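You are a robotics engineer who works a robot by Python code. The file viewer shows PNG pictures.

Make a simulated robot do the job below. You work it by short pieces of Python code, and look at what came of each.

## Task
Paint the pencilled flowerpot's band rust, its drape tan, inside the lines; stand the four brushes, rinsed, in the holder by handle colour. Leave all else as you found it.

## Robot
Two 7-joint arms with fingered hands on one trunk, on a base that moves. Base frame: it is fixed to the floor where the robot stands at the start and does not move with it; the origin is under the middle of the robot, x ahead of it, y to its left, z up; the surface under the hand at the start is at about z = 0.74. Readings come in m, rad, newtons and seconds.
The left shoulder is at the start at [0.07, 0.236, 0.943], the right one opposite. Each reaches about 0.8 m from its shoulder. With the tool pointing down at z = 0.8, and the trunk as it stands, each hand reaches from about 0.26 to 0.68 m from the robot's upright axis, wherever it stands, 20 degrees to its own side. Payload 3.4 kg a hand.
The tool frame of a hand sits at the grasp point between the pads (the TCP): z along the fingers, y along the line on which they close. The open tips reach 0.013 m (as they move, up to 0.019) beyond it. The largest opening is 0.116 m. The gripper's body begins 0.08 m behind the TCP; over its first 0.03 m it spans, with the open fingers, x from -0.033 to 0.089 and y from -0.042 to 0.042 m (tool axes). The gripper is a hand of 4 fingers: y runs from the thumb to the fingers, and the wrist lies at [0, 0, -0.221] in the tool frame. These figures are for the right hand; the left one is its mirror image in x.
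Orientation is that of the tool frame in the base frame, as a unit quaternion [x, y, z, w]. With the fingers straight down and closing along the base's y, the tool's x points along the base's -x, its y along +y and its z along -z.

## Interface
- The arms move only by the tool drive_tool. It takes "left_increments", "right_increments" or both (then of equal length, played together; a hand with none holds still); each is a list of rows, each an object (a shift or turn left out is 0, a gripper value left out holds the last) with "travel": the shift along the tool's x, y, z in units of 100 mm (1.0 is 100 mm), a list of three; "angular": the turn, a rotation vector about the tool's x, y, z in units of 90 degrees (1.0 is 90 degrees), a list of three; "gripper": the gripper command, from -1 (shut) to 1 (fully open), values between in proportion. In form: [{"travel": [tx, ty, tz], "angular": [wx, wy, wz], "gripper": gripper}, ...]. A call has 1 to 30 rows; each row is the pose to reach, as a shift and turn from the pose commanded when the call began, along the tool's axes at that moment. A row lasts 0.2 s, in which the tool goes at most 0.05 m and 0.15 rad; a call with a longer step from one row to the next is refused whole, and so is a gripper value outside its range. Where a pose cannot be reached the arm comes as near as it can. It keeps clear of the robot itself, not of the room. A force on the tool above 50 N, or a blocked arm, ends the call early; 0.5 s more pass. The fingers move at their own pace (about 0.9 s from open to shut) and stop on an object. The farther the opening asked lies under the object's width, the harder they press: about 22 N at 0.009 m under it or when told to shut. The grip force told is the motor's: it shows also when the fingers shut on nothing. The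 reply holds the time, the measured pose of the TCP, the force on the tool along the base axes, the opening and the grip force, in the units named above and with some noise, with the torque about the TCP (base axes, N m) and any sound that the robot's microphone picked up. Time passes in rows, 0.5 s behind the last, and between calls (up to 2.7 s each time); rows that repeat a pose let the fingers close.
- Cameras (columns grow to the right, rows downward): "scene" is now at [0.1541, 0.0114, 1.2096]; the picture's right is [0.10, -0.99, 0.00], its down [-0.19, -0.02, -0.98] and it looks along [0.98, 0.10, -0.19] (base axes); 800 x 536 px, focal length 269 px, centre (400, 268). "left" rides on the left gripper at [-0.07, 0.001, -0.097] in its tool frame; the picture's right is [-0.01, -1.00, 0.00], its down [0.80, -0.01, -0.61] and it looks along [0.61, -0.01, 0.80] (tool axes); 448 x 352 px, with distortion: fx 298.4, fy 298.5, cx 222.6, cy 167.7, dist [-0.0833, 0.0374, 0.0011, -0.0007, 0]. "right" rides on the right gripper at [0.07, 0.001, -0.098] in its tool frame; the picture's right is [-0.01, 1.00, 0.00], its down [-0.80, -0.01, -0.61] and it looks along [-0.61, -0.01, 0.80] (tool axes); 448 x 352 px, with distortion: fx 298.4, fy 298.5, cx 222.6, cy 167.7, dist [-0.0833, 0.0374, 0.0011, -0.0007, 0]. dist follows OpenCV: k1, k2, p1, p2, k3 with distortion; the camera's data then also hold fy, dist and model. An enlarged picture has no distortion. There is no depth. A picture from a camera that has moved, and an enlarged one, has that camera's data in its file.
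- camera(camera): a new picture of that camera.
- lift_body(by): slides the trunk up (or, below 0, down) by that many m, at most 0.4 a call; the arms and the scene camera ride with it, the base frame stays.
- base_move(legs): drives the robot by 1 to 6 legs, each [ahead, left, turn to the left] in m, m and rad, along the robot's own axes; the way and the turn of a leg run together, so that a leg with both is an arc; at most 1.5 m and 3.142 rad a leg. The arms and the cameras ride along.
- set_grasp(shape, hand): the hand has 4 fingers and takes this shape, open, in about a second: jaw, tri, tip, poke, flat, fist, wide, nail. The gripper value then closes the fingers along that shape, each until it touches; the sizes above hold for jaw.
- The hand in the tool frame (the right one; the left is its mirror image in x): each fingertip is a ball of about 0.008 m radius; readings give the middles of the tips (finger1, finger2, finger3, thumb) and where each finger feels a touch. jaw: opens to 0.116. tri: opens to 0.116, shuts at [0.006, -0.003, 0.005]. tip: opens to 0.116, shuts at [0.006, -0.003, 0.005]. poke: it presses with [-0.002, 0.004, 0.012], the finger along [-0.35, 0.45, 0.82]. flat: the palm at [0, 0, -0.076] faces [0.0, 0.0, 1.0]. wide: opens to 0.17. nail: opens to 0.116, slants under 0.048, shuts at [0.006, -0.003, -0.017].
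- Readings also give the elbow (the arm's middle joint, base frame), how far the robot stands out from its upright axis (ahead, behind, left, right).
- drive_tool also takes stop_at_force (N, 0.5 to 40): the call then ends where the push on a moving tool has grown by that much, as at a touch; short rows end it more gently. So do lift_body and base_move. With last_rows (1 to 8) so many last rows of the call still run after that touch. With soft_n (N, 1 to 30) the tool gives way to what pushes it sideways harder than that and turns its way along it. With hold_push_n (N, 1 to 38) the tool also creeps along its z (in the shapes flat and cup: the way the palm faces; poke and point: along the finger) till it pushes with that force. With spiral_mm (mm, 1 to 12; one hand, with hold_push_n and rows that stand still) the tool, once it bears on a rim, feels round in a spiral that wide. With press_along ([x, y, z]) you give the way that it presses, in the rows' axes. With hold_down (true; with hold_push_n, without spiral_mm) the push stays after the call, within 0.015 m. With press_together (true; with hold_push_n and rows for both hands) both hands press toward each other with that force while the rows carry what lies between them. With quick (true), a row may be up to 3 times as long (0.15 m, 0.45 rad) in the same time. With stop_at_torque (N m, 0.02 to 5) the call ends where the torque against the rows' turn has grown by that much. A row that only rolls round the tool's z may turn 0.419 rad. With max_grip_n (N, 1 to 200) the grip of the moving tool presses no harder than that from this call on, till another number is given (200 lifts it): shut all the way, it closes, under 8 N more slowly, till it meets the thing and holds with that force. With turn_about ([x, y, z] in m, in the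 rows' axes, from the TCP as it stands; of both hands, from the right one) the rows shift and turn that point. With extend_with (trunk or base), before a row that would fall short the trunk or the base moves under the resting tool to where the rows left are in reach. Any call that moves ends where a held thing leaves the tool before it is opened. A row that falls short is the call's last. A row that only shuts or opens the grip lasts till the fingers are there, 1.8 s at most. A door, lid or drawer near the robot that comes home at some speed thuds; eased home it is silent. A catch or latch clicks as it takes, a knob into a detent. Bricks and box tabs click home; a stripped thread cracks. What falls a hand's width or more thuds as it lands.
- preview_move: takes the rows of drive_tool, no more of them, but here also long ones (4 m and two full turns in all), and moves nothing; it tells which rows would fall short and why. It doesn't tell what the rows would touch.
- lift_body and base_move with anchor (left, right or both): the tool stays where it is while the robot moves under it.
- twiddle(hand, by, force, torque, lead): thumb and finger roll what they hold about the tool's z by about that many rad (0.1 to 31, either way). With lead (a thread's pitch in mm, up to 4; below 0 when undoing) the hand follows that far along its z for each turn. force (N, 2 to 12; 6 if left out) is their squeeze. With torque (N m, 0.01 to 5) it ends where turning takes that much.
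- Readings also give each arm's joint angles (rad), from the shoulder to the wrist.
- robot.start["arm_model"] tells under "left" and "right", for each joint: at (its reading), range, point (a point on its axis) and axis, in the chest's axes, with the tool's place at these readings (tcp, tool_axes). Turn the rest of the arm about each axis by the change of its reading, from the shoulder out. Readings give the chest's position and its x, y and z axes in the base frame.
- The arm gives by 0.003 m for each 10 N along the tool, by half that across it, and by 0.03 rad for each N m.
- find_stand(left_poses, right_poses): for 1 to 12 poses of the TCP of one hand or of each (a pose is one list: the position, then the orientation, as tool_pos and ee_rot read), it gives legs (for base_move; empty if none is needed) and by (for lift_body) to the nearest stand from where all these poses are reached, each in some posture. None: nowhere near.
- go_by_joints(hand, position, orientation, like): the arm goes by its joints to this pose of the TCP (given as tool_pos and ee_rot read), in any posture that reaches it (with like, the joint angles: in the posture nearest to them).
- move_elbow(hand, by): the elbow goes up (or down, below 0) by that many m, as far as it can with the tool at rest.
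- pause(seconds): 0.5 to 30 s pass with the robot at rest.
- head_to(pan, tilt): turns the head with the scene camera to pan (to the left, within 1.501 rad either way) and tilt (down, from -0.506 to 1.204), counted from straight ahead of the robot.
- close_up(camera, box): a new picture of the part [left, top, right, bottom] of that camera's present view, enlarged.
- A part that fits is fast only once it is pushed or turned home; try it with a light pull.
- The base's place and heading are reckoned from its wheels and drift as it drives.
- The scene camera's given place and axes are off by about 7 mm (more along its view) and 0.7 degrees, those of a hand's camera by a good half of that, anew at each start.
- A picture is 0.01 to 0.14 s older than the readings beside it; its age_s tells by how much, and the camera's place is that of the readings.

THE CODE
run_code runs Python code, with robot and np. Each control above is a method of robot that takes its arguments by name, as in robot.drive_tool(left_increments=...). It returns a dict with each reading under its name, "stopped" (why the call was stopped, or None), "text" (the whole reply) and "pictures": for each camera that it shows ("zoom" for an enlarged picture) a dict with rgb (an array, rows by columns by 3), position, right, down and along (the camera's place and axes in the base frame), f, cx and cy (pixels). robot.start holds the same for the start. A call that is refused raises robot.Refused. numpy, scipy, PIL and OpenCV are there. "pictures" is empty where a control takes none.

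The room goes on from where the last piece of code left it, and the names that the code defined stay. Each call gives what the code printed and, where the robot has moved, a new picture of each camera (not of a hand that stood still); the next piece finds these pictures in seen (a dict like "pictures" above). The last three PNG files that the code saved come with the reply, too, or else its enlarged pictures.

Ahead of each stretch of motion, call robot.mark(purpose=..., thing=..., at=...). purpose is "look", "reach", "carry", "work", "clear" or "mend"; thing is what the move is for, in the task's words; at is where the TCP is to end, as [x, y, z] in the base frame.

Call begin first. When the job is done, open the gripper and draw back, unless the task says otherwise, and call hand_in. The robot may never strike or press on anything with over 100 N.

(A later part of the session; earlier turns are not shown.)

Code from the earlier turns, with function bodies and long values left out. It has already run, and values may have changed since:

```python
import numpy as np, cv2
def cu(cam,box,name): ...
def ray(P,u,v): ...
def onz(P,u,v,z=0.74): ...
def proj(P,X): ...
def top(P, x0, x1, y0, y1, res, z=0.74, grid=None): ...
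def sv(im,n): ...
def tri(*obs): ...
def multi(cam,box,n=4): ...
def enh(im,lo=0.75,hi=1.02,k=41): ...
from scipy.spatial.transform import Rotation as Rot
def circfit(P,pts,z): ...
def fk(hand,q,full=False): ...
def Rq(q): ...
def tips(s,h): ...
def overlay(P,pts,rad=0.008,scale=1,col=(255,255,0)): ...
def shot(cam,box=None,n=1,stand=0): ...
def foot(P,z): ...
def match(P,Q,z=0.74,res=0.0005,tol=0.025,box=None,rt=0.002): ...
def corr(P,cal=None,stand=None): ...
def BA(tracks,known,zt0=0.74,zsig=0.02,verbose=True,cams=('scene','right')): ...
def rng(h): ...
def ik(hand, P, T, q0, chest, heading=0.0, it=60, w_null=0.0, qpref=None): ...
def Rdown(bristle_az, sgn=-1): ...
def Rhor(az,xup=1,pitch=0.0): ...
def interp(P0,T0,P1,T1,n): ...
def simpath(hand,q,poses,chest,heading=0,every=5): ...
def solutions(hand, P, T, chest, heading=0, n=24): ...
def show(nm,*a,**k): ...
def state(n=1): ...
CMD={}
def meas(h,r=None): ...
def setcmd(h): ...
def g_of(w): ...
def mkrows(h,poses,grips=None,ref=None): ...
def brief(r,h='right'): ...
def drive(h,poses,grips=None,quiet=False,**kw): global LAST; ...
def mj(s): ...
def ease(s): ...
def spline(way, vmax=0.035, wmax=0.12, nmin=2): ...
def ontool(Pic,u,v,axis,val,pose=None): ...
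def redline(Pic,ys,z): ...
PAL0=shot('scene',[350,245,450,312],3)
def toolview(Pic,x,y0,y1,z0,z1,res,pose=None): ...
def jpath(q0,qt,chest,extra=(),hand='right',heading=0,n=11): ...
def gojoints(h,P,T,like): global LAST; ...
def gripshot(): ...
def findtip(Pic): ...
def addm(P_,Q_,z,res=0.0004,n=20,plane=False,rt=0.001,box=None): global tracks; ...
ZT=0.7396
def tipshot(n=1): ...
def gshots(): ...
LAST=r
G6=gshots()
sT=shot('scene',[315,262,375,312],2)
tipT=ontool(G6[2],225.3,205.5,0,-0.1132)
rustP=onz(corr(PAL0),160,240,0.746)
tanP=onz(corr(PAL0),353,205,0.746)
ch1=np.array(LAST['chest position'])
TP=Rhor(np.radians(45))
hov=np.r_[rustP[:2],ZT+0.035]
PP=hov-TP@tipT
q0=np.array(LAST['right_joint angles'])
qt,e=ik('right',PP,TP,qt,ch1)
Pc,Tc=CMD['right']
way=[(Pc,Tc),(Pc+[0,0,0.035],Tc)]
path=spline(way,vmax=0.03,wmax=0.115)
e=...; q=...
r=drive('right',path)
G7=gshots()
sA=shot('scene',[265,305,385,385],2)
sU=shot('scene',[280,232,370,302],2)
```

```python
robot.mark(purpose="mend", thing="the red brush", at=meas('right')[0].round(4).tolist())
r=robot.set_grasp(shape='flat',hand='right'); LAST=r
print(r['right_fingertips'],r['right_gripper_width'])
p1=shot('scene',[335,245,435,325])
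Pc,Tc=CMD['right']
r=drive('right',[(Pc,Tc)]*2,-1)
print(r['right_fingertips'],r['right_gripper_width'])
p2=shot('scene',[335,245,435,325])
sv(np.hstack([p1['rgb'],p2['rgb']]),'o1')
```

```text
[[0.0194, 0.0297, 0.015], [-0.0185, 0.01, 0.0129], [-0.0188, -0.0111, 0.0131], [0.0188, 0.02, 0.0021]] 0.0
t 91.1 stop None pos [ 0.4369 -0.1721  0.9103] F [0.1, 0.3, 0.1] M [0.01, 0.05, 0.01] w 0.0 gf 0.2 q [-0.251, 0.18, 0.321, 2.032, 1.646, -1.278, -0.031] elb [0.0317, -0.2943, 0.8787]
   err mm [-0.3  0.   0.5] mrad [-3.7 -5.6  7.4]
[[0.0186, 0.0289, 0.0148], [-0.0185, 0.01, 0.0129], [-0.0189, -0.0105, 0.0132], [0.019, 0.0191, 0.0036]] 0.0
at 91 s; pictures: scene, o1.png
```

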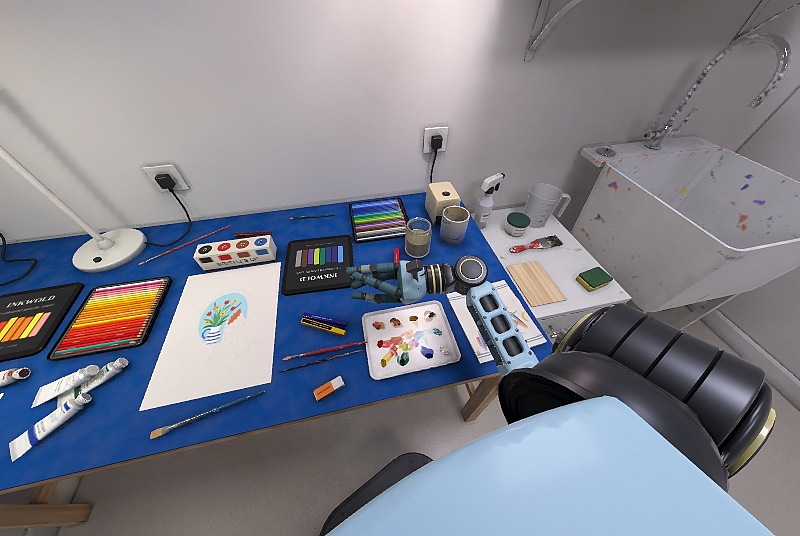

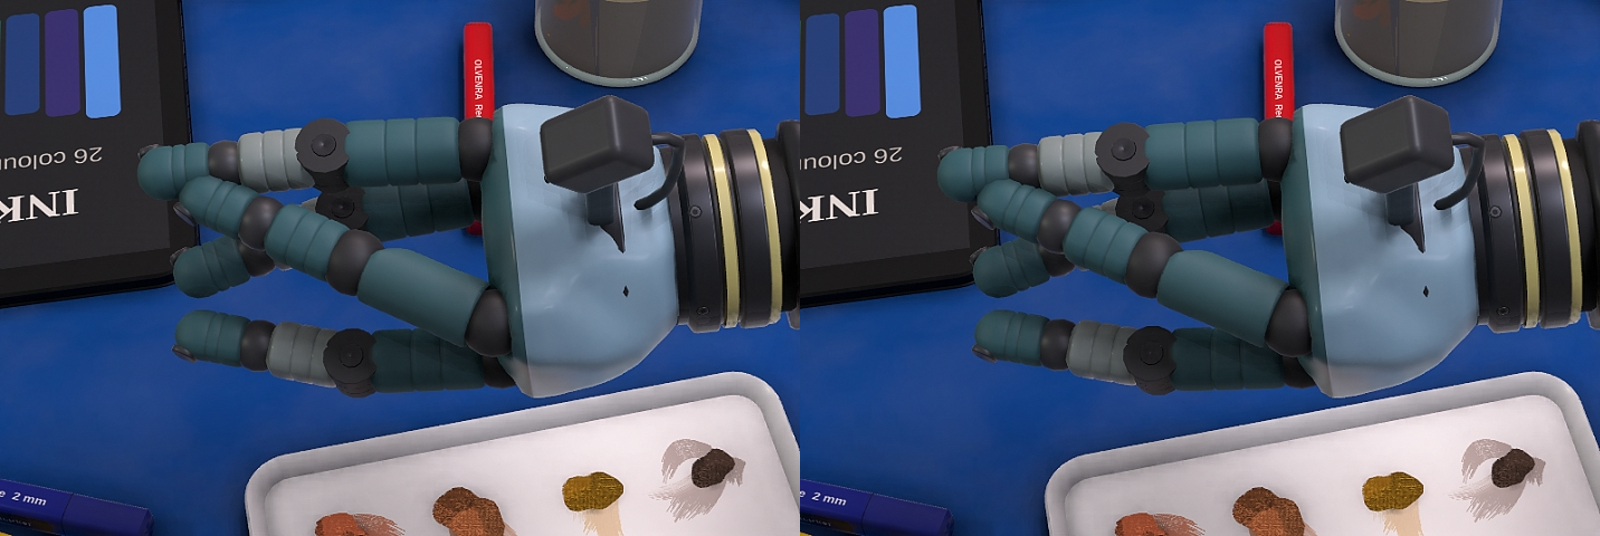

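```python
tp=onz(corr(sA),115,363,0.7415); en=onz(corr(sA),687,246,0.753); print(tp,en,np.linalg.norm(tp-en))
d=(tp-en)[:2]; d/=np.linalg.norm(d); az=np.arctan2(d[1],d[0]); print(np.degrees(az))
G=np.r_[tp[:2]-0.115*d,0.754]; H=G+[0,0,0.04]; TH=Rdown(az)
ch1=np.array(LAST['chest position'])
sol=solutions('right',H,TH,ch1)
for s in sol: print(*s)
qt=np.r_[sol[3][1],sol[3][3]]
jpath(np.array(LAST['right_joint angles']),qt,ch1,extra=[[0,0.07,0.01],[0,-0.07,0.01]],n=6)
```

```text
[0.47597058 0.02872802 0.7415    ] [ 0.39727386 -0.15429133  0.753     ] 0.199553270114082
66.73271663943811
0 [ 0.3  -0.13 -0.4   1.75] [3.14 2.07 0.82] [-0.   -2.07 -2.32] [ 0.17 -0.19  0.89]
15 [ 0.39  0.06 -0.55  1.75] [-2.86  2.05  1.03] [ 0.28 -2.05 -2.11] [ 0.2  -0.24  0.9 ]
30 [ 0.52  0.22 -0.72  1.75] [-2.6   1.97  1.23] [ 0.54 -1.97 -1.91] [ 0.22 -0.28  0.92]
45 [ 0.68  0.37 -0.93  1.75] [-2.37  1.85  1.39] [ 0.77 -1.85 -1.75] [ 0.25 -0.31  0.95]
60 [ 0.88  0.47 -1.17  1.75] [-2.16  1.71  1.51] [ 0.98 -1.71 -1.63] [ 0.27 -0.34  0.99]
75 [ 1.11  0.53 -1.44  1.75] [-1.98  1.54  1.6 ] [ 1.16 -1.54 -1.54] [ 0.3  -0.35  1.04]
90 [ 1.35  0.53 -1.72  1.75] [-1.81  1.36  1.67] [ 1.34 -1.36 -1.48] [ 0.31 -0.35  1.09]
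105 [ 1.58  0.47 -1.98  1.75] [-1.63  1.17  1.7 ] [ 1.51 -1.17 -1.45] [ 0.33 -0.34  1.14]
120 [ 1.78  0.36 -2.22  1.75] [-1.45  0.98  1.69] [ 1.69 -0.98 -1.45] [ 0.33 -0.31  1.18]
0.0 [ 0.435 -0.174  0.913] [ 0.498 -0.197  0.935] [ 0.383 -0.133  0.889] z [ 0.51  0.86 -0.09] elbow [ 0.03 -0.29  0.88]
0.2 [ 0.433 -0.09   0.9  ] [ 0.487 -0.082  0.946] [ 0.385 -0.08   0.849] z [ 0.26  0.94 -0.24] elbow [ 0.08 -0.3   0.88]
0.4 [ 0.419 -0.035  0.876] [0.445 0.004 0.93 ] [ 0.395 -0.056  0.814] z [ 0.04  0.88 -0.47] elbow [ 0.13 -0.3   0.88]
0.6 [ 0.408 -0.015  0.844] [0.396 0.041 0.885] [ 0.419 -0.057  0.788] z [-0.09  0.69 -0.72] elbow [ 0.18 -0.3   0.9 ]
0.8 [ 0.411 -0.031  0.812] [0.365 0.02  0.827] [ 0.455 -0.076  0.778] z [-0.09  0.38 -0.92] elbow [ 0.22 -0.31  0.92]
1.0 [ 0.432 -0.078  0.795] [ 0.368 -0.05   0.784] [ 0.496 -0.105  0.785] z [ 0.01 -0.   -1.  ] elbow [ 0.25 -0.31  0.95]
at 91 s; pictures: none, as the robot has not moved
```

```python
robot.mark(purpose="mend", thing="the red brush", at=G.round(4).tolist())
r=robot.set_grasp(shape='jaw',hand='right'); LAST=r
def jway(q0,qt,ss,hand='right',heading=0):
    Rc=Rot.from_euler('z',heading).as_matrix()
    return [Rot.from_matrix(Rc@fk(hand,q0+(qt-q0)*s)[1]).as_matrix() for s in ss]
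Pc,Tc=CMD['right']; q0=np.array(LAST['right_joint angles'])
Ts=jway(q0,qt,(0.33,0.66)); H=G+[0,0,0.03]
way=[(Pc,Tc),(Pc+(H-Pc)*0.33+[0,0.03,0.015],Ts[0]),(Pc+(H-Pc)*0.66+[0,0.03,0.012],Ts[1]),(H,TH)]
path=spline(way,vmax=0.04,wmax=0.135); print(len(path))
pv=robot.preview_move(right_increments=mkrows('right',path))['text']; print(pv)
if pv.startswith('every row'):
    r=drive('right',path,g_of(0.014)); print(r['right_fingertips'])
    b1=shot('right',[175,215,275,294]); b2=shot('right',[160,0,290,102]); b3=shot('scene',[270,310,380,385],2)
    sv(cv2.resize(np.hstack([b1['rgb'],b2['rgb']]),None,fx=1.5,fy=1.5,interpolation=cv2.INTER_CUBIC),'o1'); sv(b3['rgb'],'o2')
```

```text
25
every row is in reach
right fingertips at the last pose, as now bent (base frame): [[0.365, -0.071, 0.777], [0.381, -0.037, 0.777], [0.497, -0.086, 0.779], [0.481, -0.12, 0.778]]
t 97.5 stop None pos [ 0.4303 -0.0791  0.7848] F [-0.2, 0.1, 0.5] M [-0.02, 0.04, 0.0] w 0.0144 gf 0.0 q [0.709, 0.408, -0.993, 1.754, 0.808, -1.803, -1.724] elb [0.2518, -0.322, 0.9569]
   err mm [-0.2 -2.2  0.8] mrad [-5.  -3.3  4.6]
[[0.0189, 0.0161, 0.0047], [-0.0189, 0.0148, 0.0051], [-0.0196, -0.0159, 0.004], [0.0194, -0.0148, 0.0042]]
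at 98 s; pictures: scene, right, o1.png, o2.png
```

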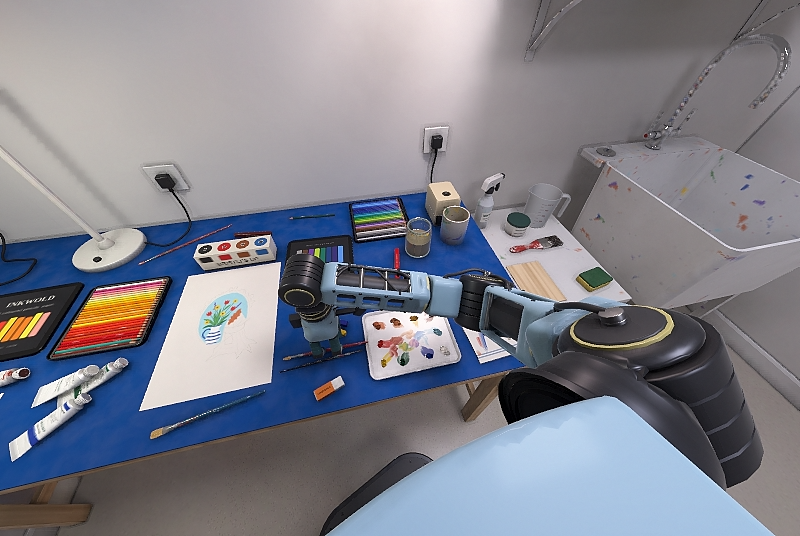

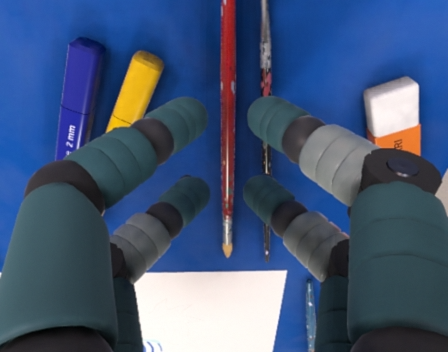

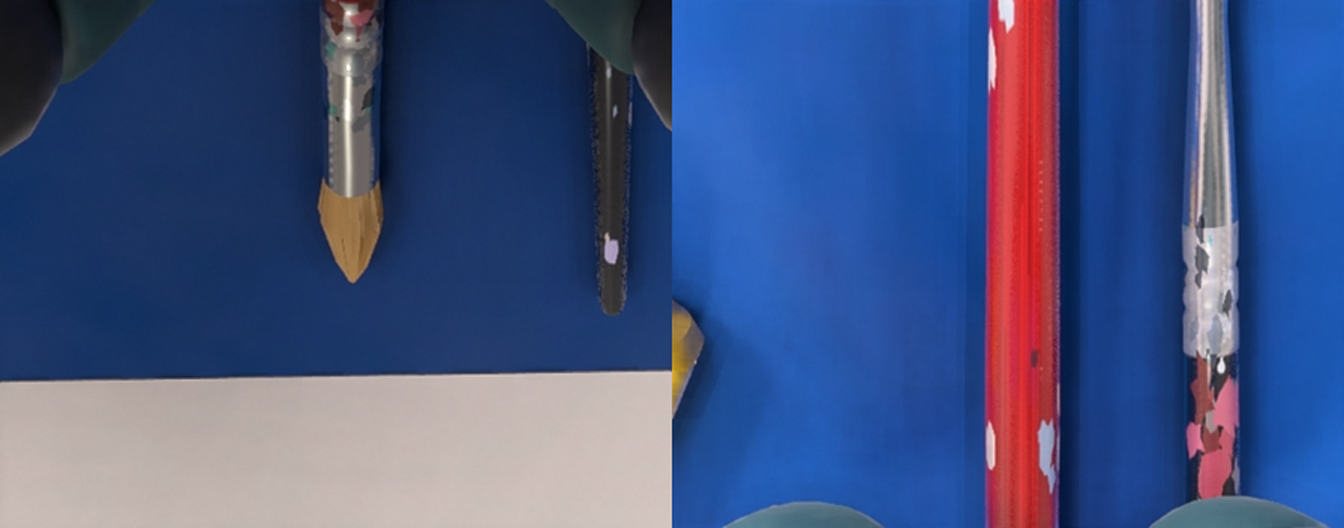

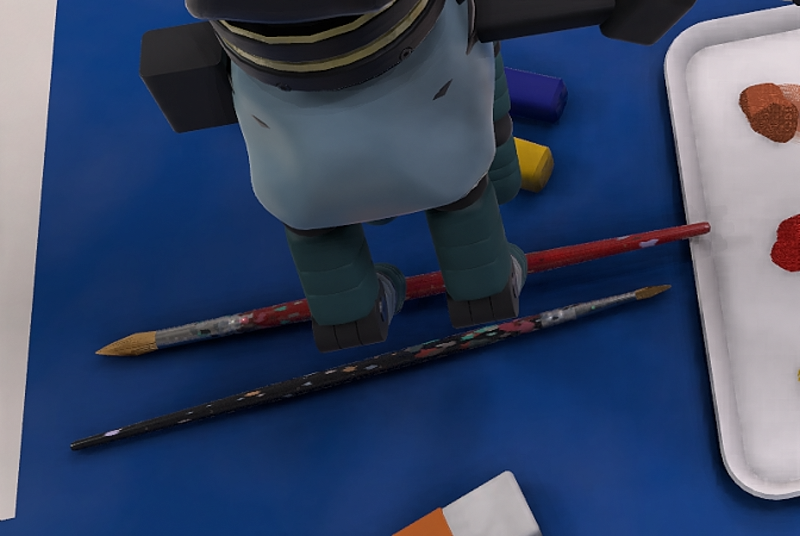

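```python
P,T=meas('right')
A,e=tri((corr(b1),353/1.5,283/1.5),(corr(b3),95,353)); print('tip',A,e,T.T@(A-P))
X,e=tri((corr(b2),(1005-672)/1.5,12/1.5),(corr(b3),648,243)); print('end spot?',X,e)
X,e=tri((corr(b2),(1047-672)/1.5,452/1.5),(corr(sA),506,287)); print('blue spot',X,e,T.T@(X-P))
X,e=tri((corr(b1),351/1.5,187/1.5),(corr(b3),157,340)); print('ferrule',X,e,T.T@(X-P))
B=onz(corr(b2),(1023-672)/1.5,300/1.5,0.7495); print(T.T@(B-P))
d=(A-B)[:2]; d/=np.linalg.norm(d); az=np.arctan2(d[1],d[0]); print(np.degrees(az))
G=np.r_[A[:2]-0.116*d,0.754]
Pc,Tc=CMD['right']; bias=P-Pc; eR=Rot.from_matrix(T@Tc.T)
TG=(Rot.from_rotvec(-0.5*eR.as_rotvec())*Rot.from_matrix(Rdown(az))).as_matrix()
Gc=G-bias*0.7
zs=[0.026,0.021,0.016,0.011,0.007,0.0045,0.003,0.002,0.001,0,-0.001,-0.002,-0.003,-0.004]
path=[(np.r_[Pc[:2]+(Gc-Pc)[:2]*min(1,(i+1)/3),Gc[2]+z],TG) for i,z in enumerate(zs)]
r=drive('right',path,None,stop_at_force=2.5)
print(r['right_fingertips'],r.get('right_touch'))
G0=gshots(); sv(np.hstack([g['rgb'] for g in G0]),'o1')
e3=shot('scene',[270,310,380,385],2); sv(e3['rgb'],'o2')
```

```text
tip [0.4742 0.0285 0.7449] [0.0003, 0.0003] [-0.11633085  0.00183356  0.03950635]
end spot? [ 0.408  -0.1312  0.7499] [0.0049, 0.0049]
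blue spot [ 0.4203 -0.0942  0.7519] [0.0004, 0.0004] [0.017698   0.00346933 0.03294184]
ferrule [0.4666 0.0105 0.7468] [0.0006, 0.0006] [-0.09678602  0.00178649  0.03767127]
[0.0299337  0.00113691 0.03539406]
67.26318585585905
t 99.5 stop stopped in row 8 (right hand): the force on the tool changed by as much as was asked; the commanded pose now lies on the row's line, as far along as the tool got pos [ 0.4288 -0.0769  0.7606] F [0.5, -0.3, -0.6] M [0.0, 0.0, 0.0] w 0.0141 gf 0.0 q [0.681, 0.408, -1.023, 1.717, 0.778, -1.735, -1.745] elb [0.2438, -0.3237, 0.9515]
   err mm [-0.7  0.1 11.2] mrad [-2.5 -8.9  7.7]
[[0.0187, 0.0149, 0.0049], [-0.0189, 0.0148, 0.0051], [-0.0196, -0.0159, 0.004], [0.0194, -0.0148, 0.0042]] [[0.0141, 0.0159, 0.014], None, None, None]
at 100 s; pictures: scene, right, o1.png, o2.png
```

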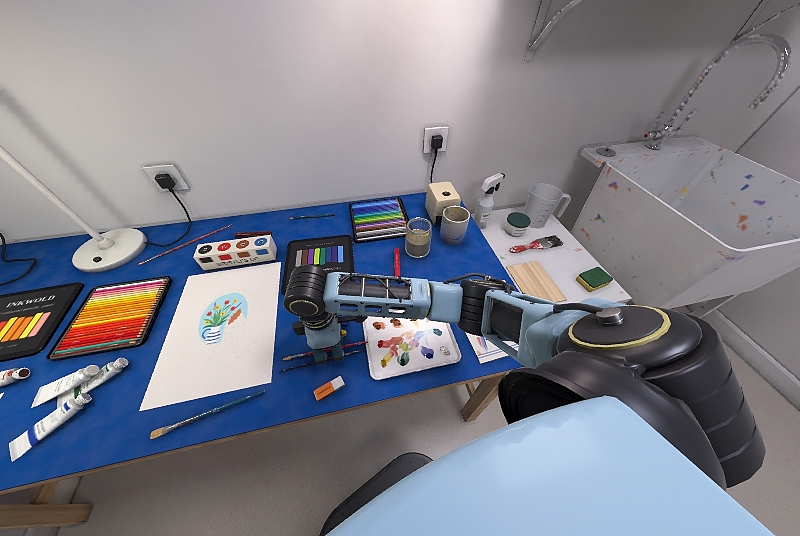

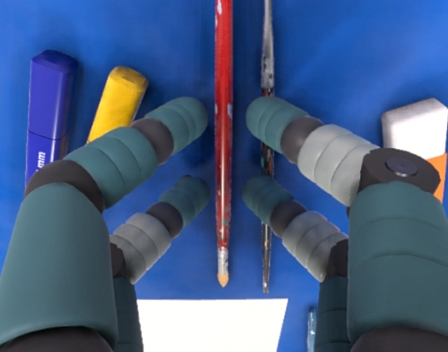

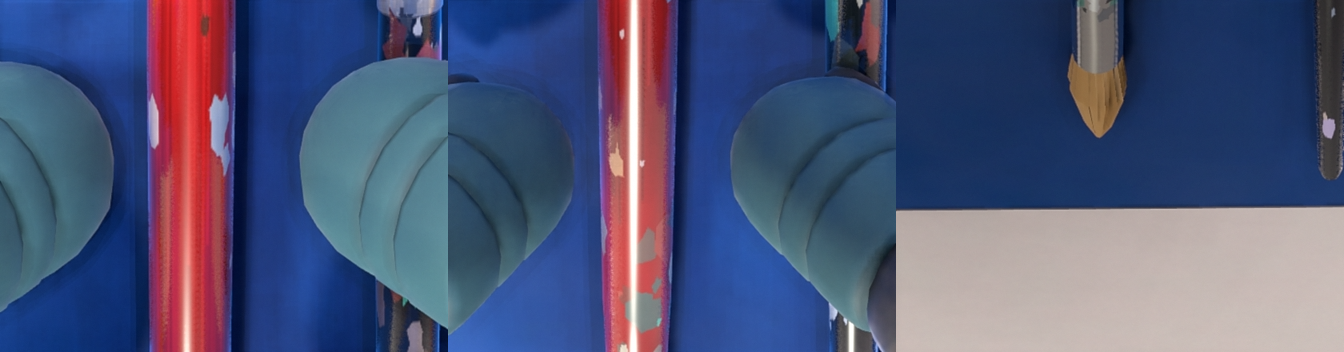

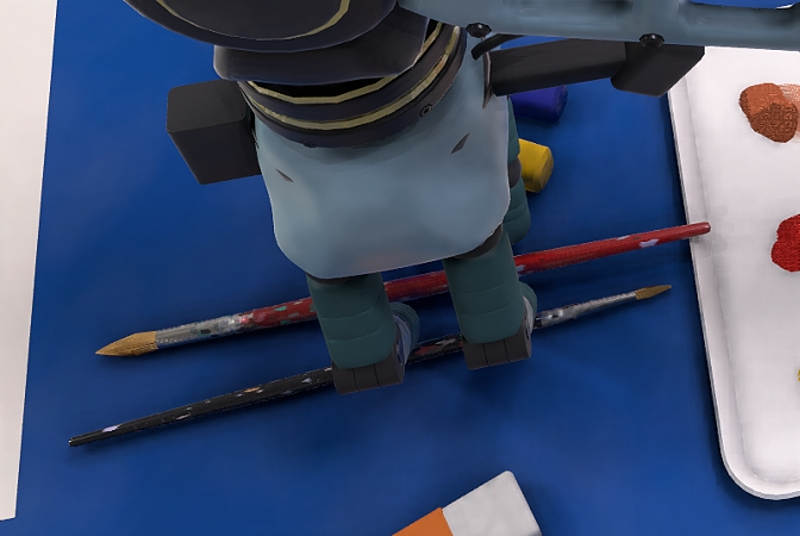

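```python
Pc,Tc=CMD['right']
sh=-Tc[:,1]*0.0018
path=[(Pc+sh*0.5+[0,0,0.001],Tc),(Pc+sh+[0,0,0.001],Tc),(Pc+sh+[0,0,0.0005],Tc)]+[(Pc+sh-[0,0,z],Tc) for z in (0.001,0.0025,0.004,0.005,0.006,0.007,0.008,0.009)]
r=drive('right',path,g_of(0.008),stop_at_force=2.5)
print(r['right_fingertips'],r.get('right_touch'))
G0=gshots(); sv(np.hstack([g['rgb'] for g in G0]),'o1')
e3=shot('scene',[270,310,380,385],2); sv(e3['rgb'],'o2')
```

```text
t 102.6 stop stopped in row 10 (right hand): the force on the tool changed by as much as was asked; the commanded pose now lies on the row's line, as far along as the tool got pos [ 0.4324 -0.0786  0.755 ] F [-0.3, -0.3, 3.4] M [0.02, 0.02, 0.02] w 0.0084 gf 0.1 q [0.679, 0.408, -1.025, 1.695, 0.775, -1.717, -1.759] elb [0.2437, -0.3213, 0.9513]
   err mm [ 1.9 -1.   3.4] mrad [0. 0. 0.]
[[0.0183, 0.0118, 0.0053], [-0.0197, 0.0124, 0.005], [-0.0192, -0.0121, 0.0037], [0.0192, -0.0117, 0.0041]] [[0.0199, 0.0129, 0.0143], [-0.0176, 0.013, 0.0135], None, None]
at 103 s; pictures: scene, right, o1.png, o2.png
```

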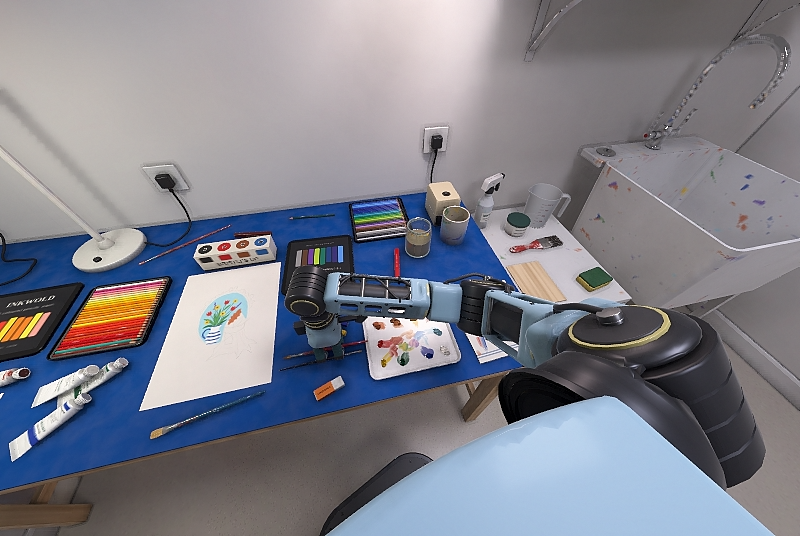

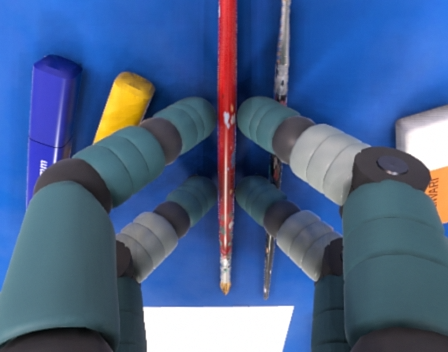

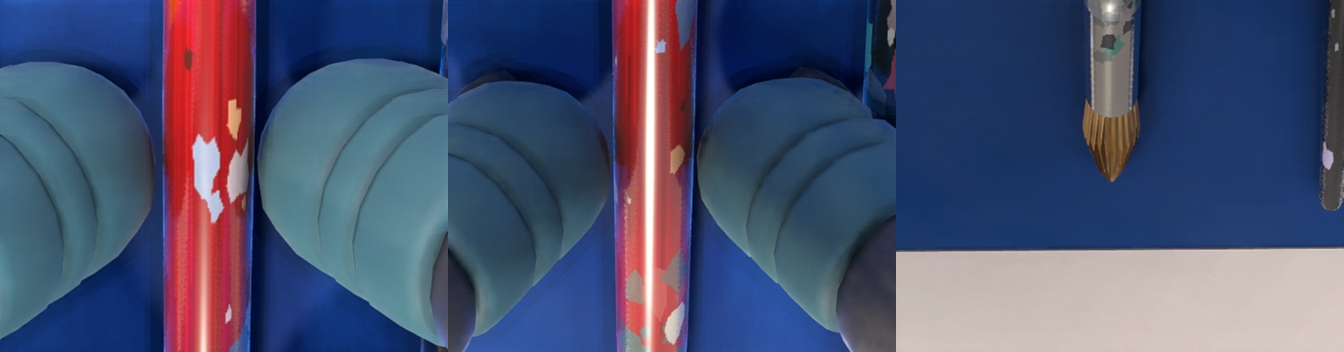

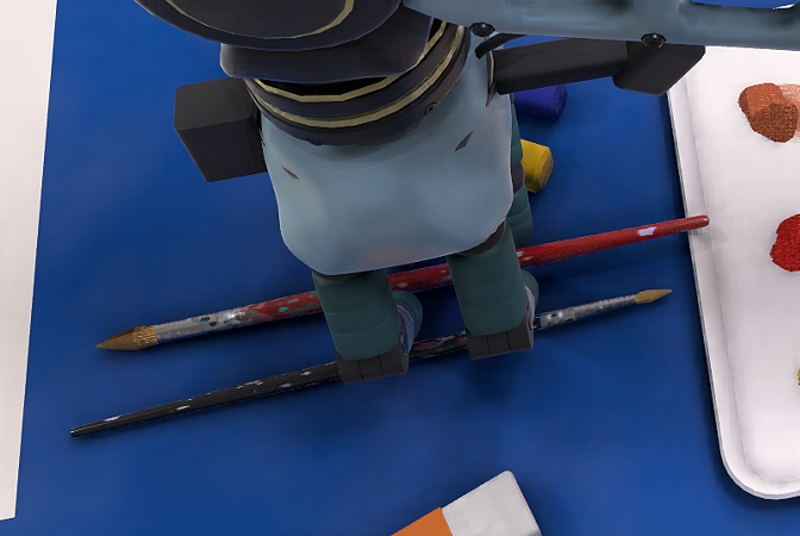

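```python
Pc,Tc=CMD['right']
r=drive('right',[(Pc,Tc)]*3,-1,max_grip_n=3)
print(r['right_fingertips'],r.get('right_touch'))
G1=gshots(); sv(np.vstack([np.hstack([g['rgb'] for g in G]) for G in (G0,G1)]),'o1')
```

```text
t 103.5 stop None pos [ 0.432  -0.0807  0.7537] F [-0.2, 0.2, 1.2] M [0.05, 0.01, -0.01] w 0.0055 gf 3.1 q [0.677, 0.41, -1.025, 1.698, 0.775, -1.717, -1.759] elb [0.244, -0.3233, 0.9484]
   err mm [-0.4 -2.1 -1.3] mrad [ 0.   0.  -2.8]
[[0.018, 0.0103, 0.0041], [-0.0185, 0.0108, 0.0046], [-0.0195, -0.0099, 0.0041], [0.0194, -0.0105, 0.0039]] [[0.0186, 0.0036, 0.0044], [-0.0191, 0.0044, 0.0072], [-0.0189, -0.0042, 0.0054], [0.0174, -0.0036, 0.0042]]
at 104 s; pictures: scene, o1.png
```

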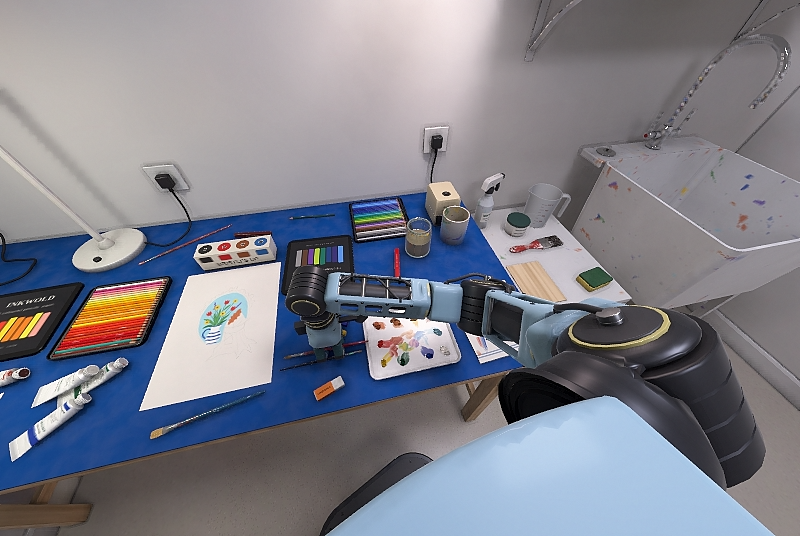

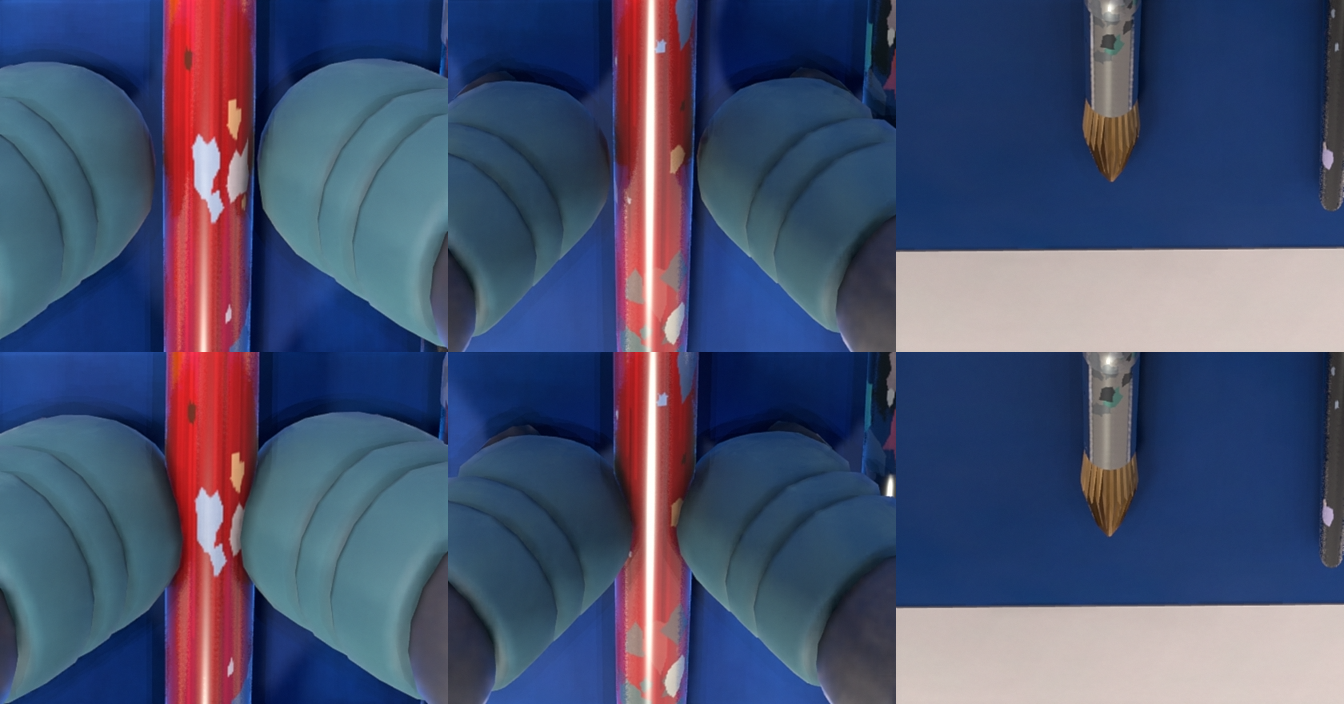

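```python
def shift(A,B,box):
    x0,y0,x1,y1=box
    a=cv2.cvtColor(A['rgb'],cv2.COLOR_RGB2GRAY).astype(np.float32); b=cv2.cvtColor(B['rgb'],cv2.COLOR_RGB2GRAY).astype(np.float32)
    m=cv2.matchTemplate(b,a[y0:y1,x0:x1],cv2.TM_CCOEFF_NORMED); _,v,_,l=cv2.minMaxLoc(m)
    return (l[0]-x0,l[1]-y0,round(v,2))
def gcmp(Ga,Gb):
    print('rear spot',shift(Ga[0],Gb[0],(190,90,245,225)),'front spot',shift(Ga[1],Gb[1],(178,235,238,335)),'tip',findtip(Gb[2]))
Pc,Tc=CMD['right']
r=drive('right',[(Pc+[0,0,z],Tc) for z in (0.001,0.003,0.005,0.006)])
print(r['right_fingertips'],r.get('right_touch'))
G2=gshots(); sv(np.vstack([np.hstack([g['rgb'] for g in G]) for G in (G1,G2)]),'o1'); gcmp(G1,G1); gcmp(G1,G2)
```

```text
t 104.6 stop None pos [ 0.4311 -0.0805  0.7604] F [-0.1, -0.1, -0.2] M [-0.02, 0.01, -0.01] w 0.0057 gf 2.8 q [0.686, 0.41, -1.019, 1.709, 0.782, -1.731, -1.752] elb [0.2478, -0.3222, 0.9527]
   err mm [-1.3 -1.9 -0.6] mrad [ 0.   0.  -2.8]
[[0.018, 0.0103, 0.0041], [-0.0185, 0.0108, 0.0046], [-0.0195, -0.0099, 0.0041], [0.0194, -0.0105, 0.0039]] [[0.0189, 0.0036, 0.0033], [-0.0179, 0.0028, 0.006], [-0.0187, -0.0031, 0.0057], [0.0184, -0.0029, 0.0039]]
rear spot (0, 0, 1.0) front spot (0, 0, 1.0) tip (np.float64(213.0), np.float64(182.5))
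rear spot (-3, 1, 0.99) front spot (-1, -1, 0.99) tip (np.float64(214.5), np.float64(170.5))
at 105 s; pictures: scene, right, o1.png
```

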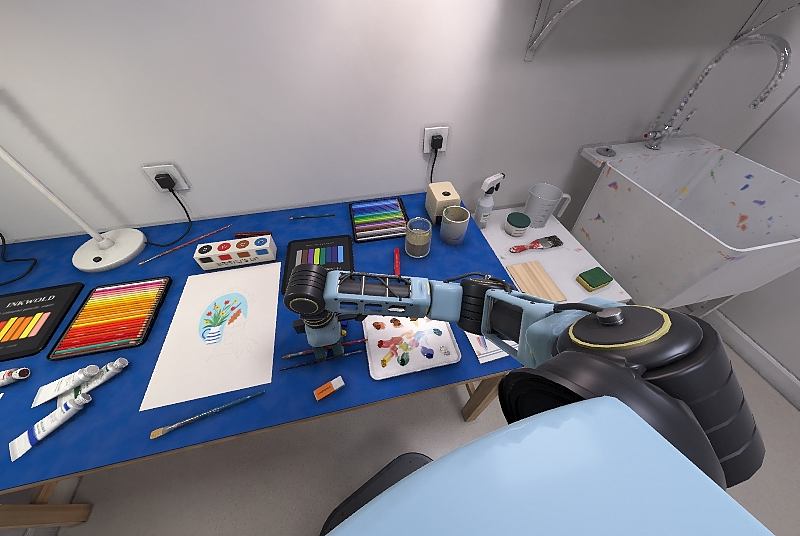

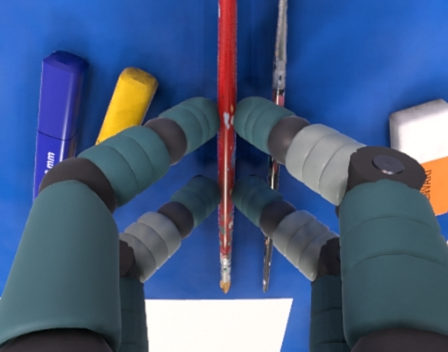

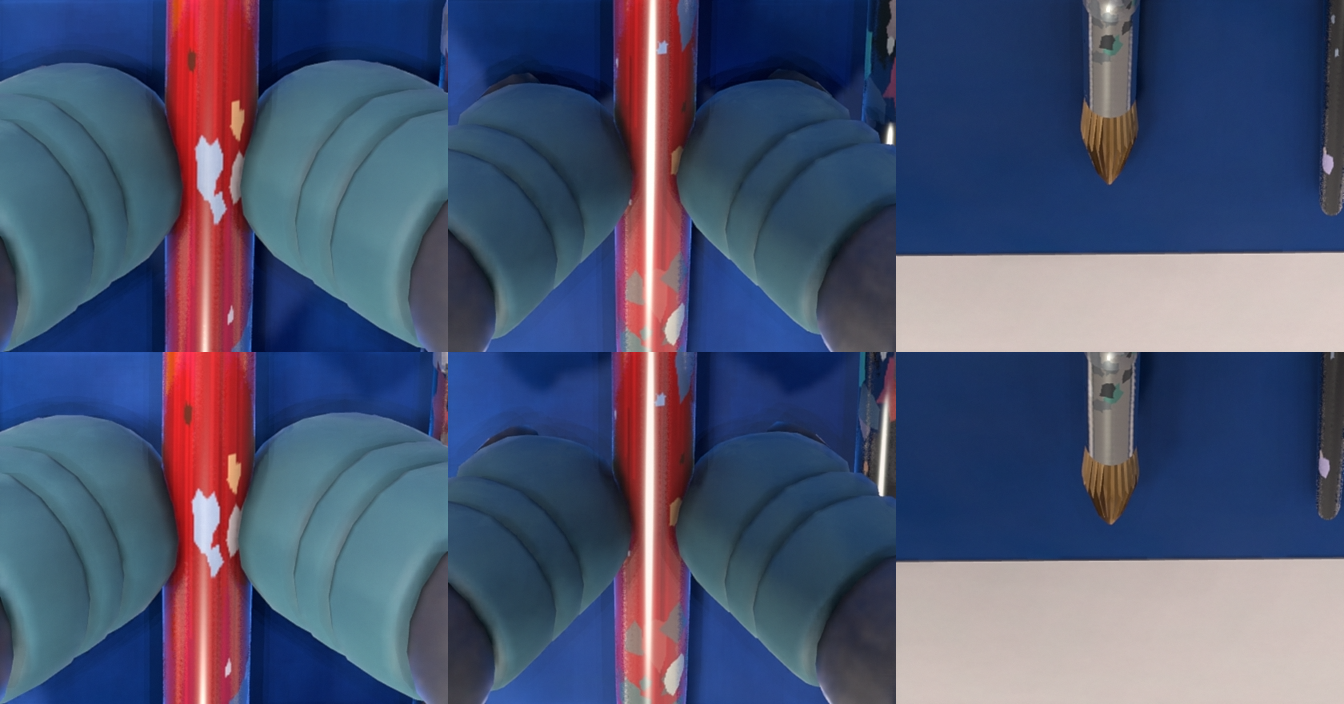

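```python
Pc,Tc=CMD['right']
r=drive('right',[(Pc+np.array([0,0,0.012])*s,Tc) for s in np.arange(1,13)/12])
print(r['right_fingertips'],r.get('right_touch'))
G3=gshots(); sv(np.vstack([np.hstack([g['rgb'] for g in G]) for G in (G2,G3)]),'o1'); gcmp(G1,G3)
```

```text
t 107.6 stop None pos [ 0.4315 -0.0788  0.7717] F [0.1, -0.5, 0.0] M [-0.01, 0.01, -0.01] w 0.0057 gf 3.2 q [0.698, 0.412, -1.009, 1.735, 0.796, -1.765, -1.74] elb [0.2498, -0.3262, 0.955]
   err mm [-0.9 -0.2 -1.3] mrad [0. 0. 0.]
[[0.018, 0.0103, 0.0041], [-0.0185, 0.0108, 0.0046], [-0.0195, -0.0099, 0.0041], [0.0194, -0.0105, 0.0039]] [[0.0192, 0.0029, 0.0042], [-0.0181, 0.003, 0.0061], [-0.0197, -0.0043, 0.0061], [0.0187, -0.0025, 0.0041]]
rear spot (-3, 1, 0.99) front spot (-1, -1, 0.98) tip (np.float64(215.0), np.float64(171.5))
at 108 s; pictures: scene, right, o1.png
```

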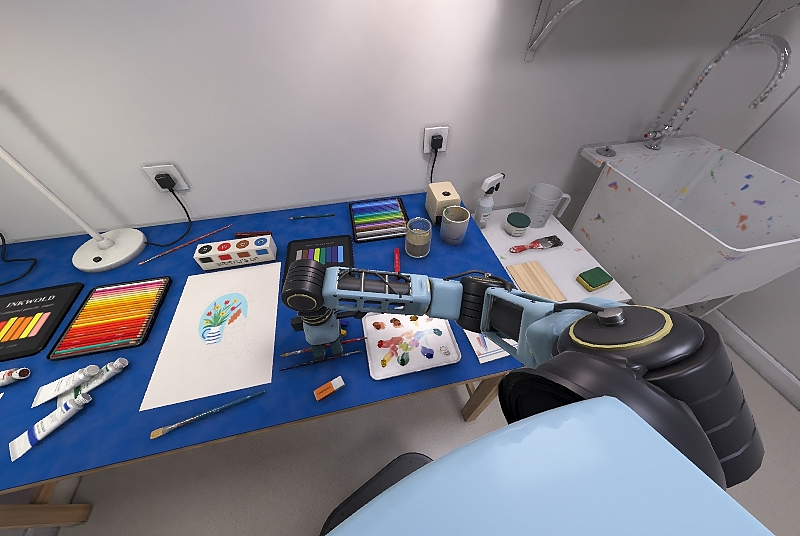

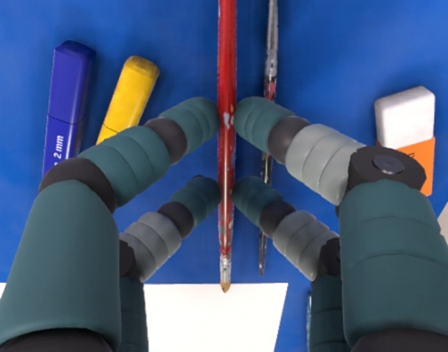

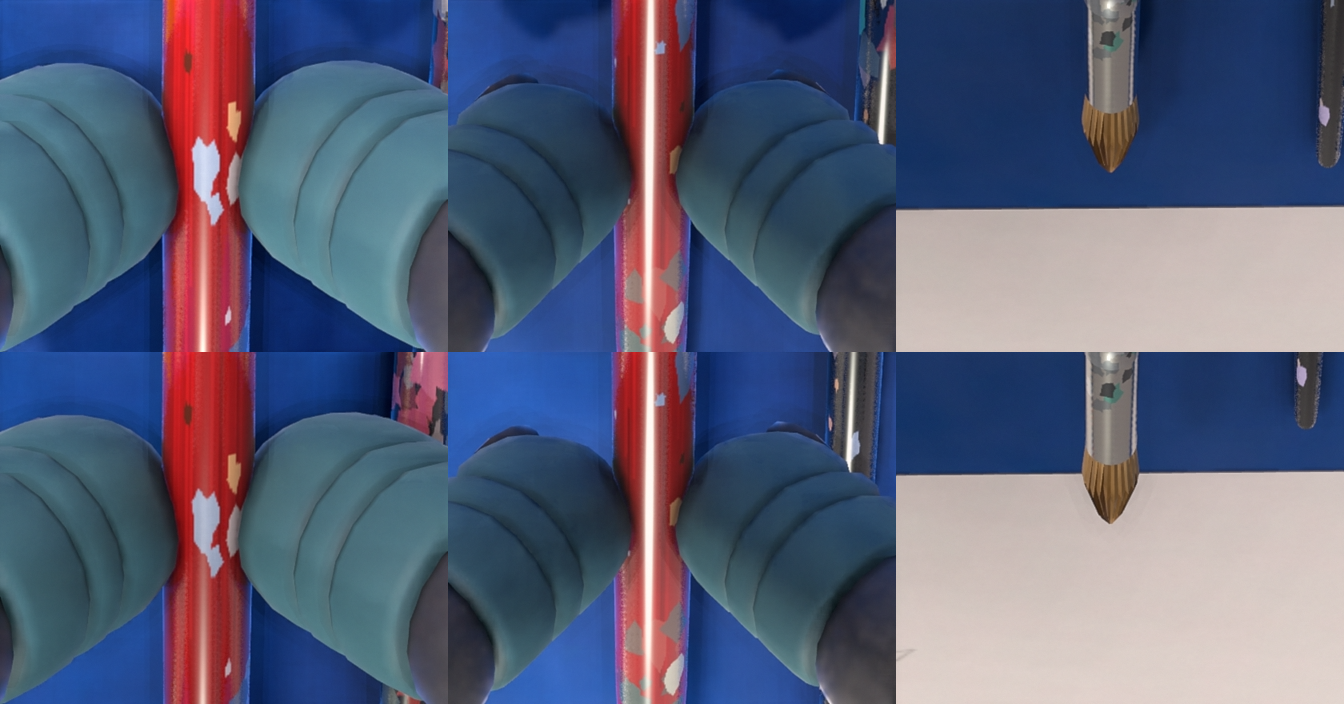

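```python
tipT=ontool(G3[2],215,171.5,0,-0.1165); print(tipT)
ch1=np.array(LAST['chest position'])
hov=np.r_[rustP[:2],ZT+0.035]; PP=hov-TP@tipT
q0=np.array(LAST['right_joint angles']); qt=np.array([-0.45,0.1,0.35,2.1,1.7,-1.05,0.12]); qt,e=ik('right',PP,TP,qt,ch1)
Pc,Tc=CMD['right']
NS=60; ss=np.arange(1,NS+1)/NS; Ts=jway(q0,qt,ss); T00=jway(q0,qt,[0])[0]
SW=[]
for s,t in zip(ss,Ts):
    t=Rot.from_rotvec(Rot.from_matrix(Tc@T00.T).as_rotvec()*(1-s)).as_matrix()@t
    p=Pc+(PP-Pc)*s; p[0]+=0.035*np.sin(np.pi*s)
    low=min((t@tipT)[2],(t@[0.085,0,0.003])[2],(t@[0,0.05,-0.03])[2]-0.01,(t@[0,-0.05,-0.03])[2]-0.01,(t@[-0.04,0,-0.22])[2]-0.06)
    p[2]=max(p[2],ZT+0.024+0.011*min(1,s*5)-low)
    SW.append([p,t])
from scipy.ndimage import gaussian_filter1d
zz_=gaussian_filter1d(np.array([p[2] for p,t in SW]),1.5,mode='nearest')
for i in range(NS): SW[i][0][2]=zz_[i]
q=q0
for i,(p,t) in enumerate(SW):
    q,e=ik('right',p,t,q,ch1)
    if i%6==5: print(i,p.round(3),q.round(2),round(e,4),'tip',(p+t@tipT).round(3),'end',(p+t@[0.085,0,0.004]).round(3),round(Rot.from_matrix(SW[i-1][1].T@t).magnitude(),3))
```

```text
[-0.1165     0.000237   0.0119578]
5 [ 0.442 -0.091  0.785] [ 0.61  0.47 -0.8   1.71  0.98 -1.68 -1.69] 0.0 tip [0.509 0.005 0.79 ] end [ 0.392 -0.158  0.768] 0.057
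11 [ 0.45  -0.103  0.797] [ 0.53  0.5  -0.61  1.65  1.16 -1.64 -1.61] 0.0002 tip [ 0.539 -0.028  0.809] end [ 0.383 -0.152  0.777] 0.058
17 [ 0.456 -0.116  0.808] [ 0.45  0.51 -0.45  1.58  1.33 -1.61 -1.5 ] 0.0001 tip [ 0.562 -0.066  0.815] end [ 0.377 -0.143  0.794] 0.059
23 [ 0.459 -0.128  0.82 ] [ 0.36  0.5  -0.3   1.53  1.48 -1.58 -1.35] 0.0002 tip [ 0.574 -0.105  0.812] end [ 0.375 -0.135  0.819] 0.06
29 [ 0.46  -0.14   0.832] [ 0.25  0.49 -0.16  1.52  1.61 -1.54 -1.15] 0.0 tip [ 0.572 -0.141  0.8  ] end [ 0.377 -0.129  0.85 ] 0.06
35 [ 0.456 -0.153  0.844] [ 0.12  0.47 -0.04  1.56  1.72 -1.48 -0.93] 0.0 tip [ 0.557 -0.169  0.786] end [ 0.384 -0.129  0.882] 0.06
41 [ 0.45  -0.165  0.857] [-0.03  0.43  0.08  1.66  1.81 -1.38 -0.68] 0.0 tip [ 0.53  -0.188  0.775] end [ 0.394 -0.136  0.915] 0.059
47 [ 0.44  -0.178  0.876] [-0.2   0.38  0.19  1.81  1.86 -1.25 -0.41] 0.0 tip [ 0.496 -0.198  0.774] end [ 0.405 -0.151  0.948] 0.057
53 [ 0.429 -0.19   0.887] [-0.37  0.31  0.27  1.96  1.88 -1.1  -0.16] 0.0 tip [ 0.459 -0.199  0.774] end [ 0.414 -0.173  0.969] 0.055
59 [ 0.417 -0.202  0.891] [-0.53  0.22  0.31  2.09  1.87 -0.94  0.06] 0.0 tip [ 0.425 -0.194  0.774] end [ 0.419 -0.199  0.976] 0.053
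at 108 s; pictures: none, as the robot has not moved
```

```python
from scipy.spatial.transform import Slerp
SWp=np.array([Pc]+[p for p,t in SW]); SWr=Slerp(np.arange(NS+1),Rot.from_matrix([Tc]+[t for p,t in SW]))
def swat(u): return np.array([np.interp(u,np.arange(NS+1),SWp[:,k]) for k in range(3)]),SWr(min(u,NS)).as_matrix()
def ramp(n):
    v=np.minimum(1,np.minimum((np.arange(n)+0.7)/2.0,(n-np.arange(n)-0.3)/2.0)); return np.cumsum(v)/v.sum()
def stage(u0,u1,n):
    global Gl
    r=drive('right',[swat(u0+(u1-u0)*s) for s in ramp(n)])
    print(r['right_fingertips'],r.get('right_touch'))
    Gn=gshots(); sv(np.vstack([np.hstack([g['rgb'] for g in G]) for G in (G1,Gn)]),'o1'); gcmp(G1,Gn); Gl=Gn
robot.mark(purpose="carry", thing="the red brush to the rust paint", at=PP.round(4).tolist())
stage(0,10,11)
```

```text
t 110.1 stop None pos [ 0.4456 -0.098   0.7907] F [-0.1, 0.5, 0.1] M [-0.03, 0.0, -0.01] w 0.0052 gf 2.7 q [0.56, 0.51, -0.682, 1.684, 1.11, -1.646, -1.628] elb [0.2209, -0.3565, 0.9501]
   err mm [-1.7  1.2 -2. ] mrad [-4.8  6.1 -0.7]
[[0.018, 0.0103, 0.0041], [-0.0188, 0.01, 0.0048], [-0.0195, -0.0099, 0.0041], [0.0189, -0.009, 0.0042]] [[0.0188, 0.0045, 0.0037], [-0.018, 0.0024, 0.0065], [-0.0189, -0.0045, 0.0056], [0.0178, -0.0033, 0.0036]]
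rear spot (3, 1, 0.95) front spot (16, -81, 0.83) tip (np.float64(8.833333333333334), np.float64(219.5))
at 110 s; pictures: scene, right, o1.png
```

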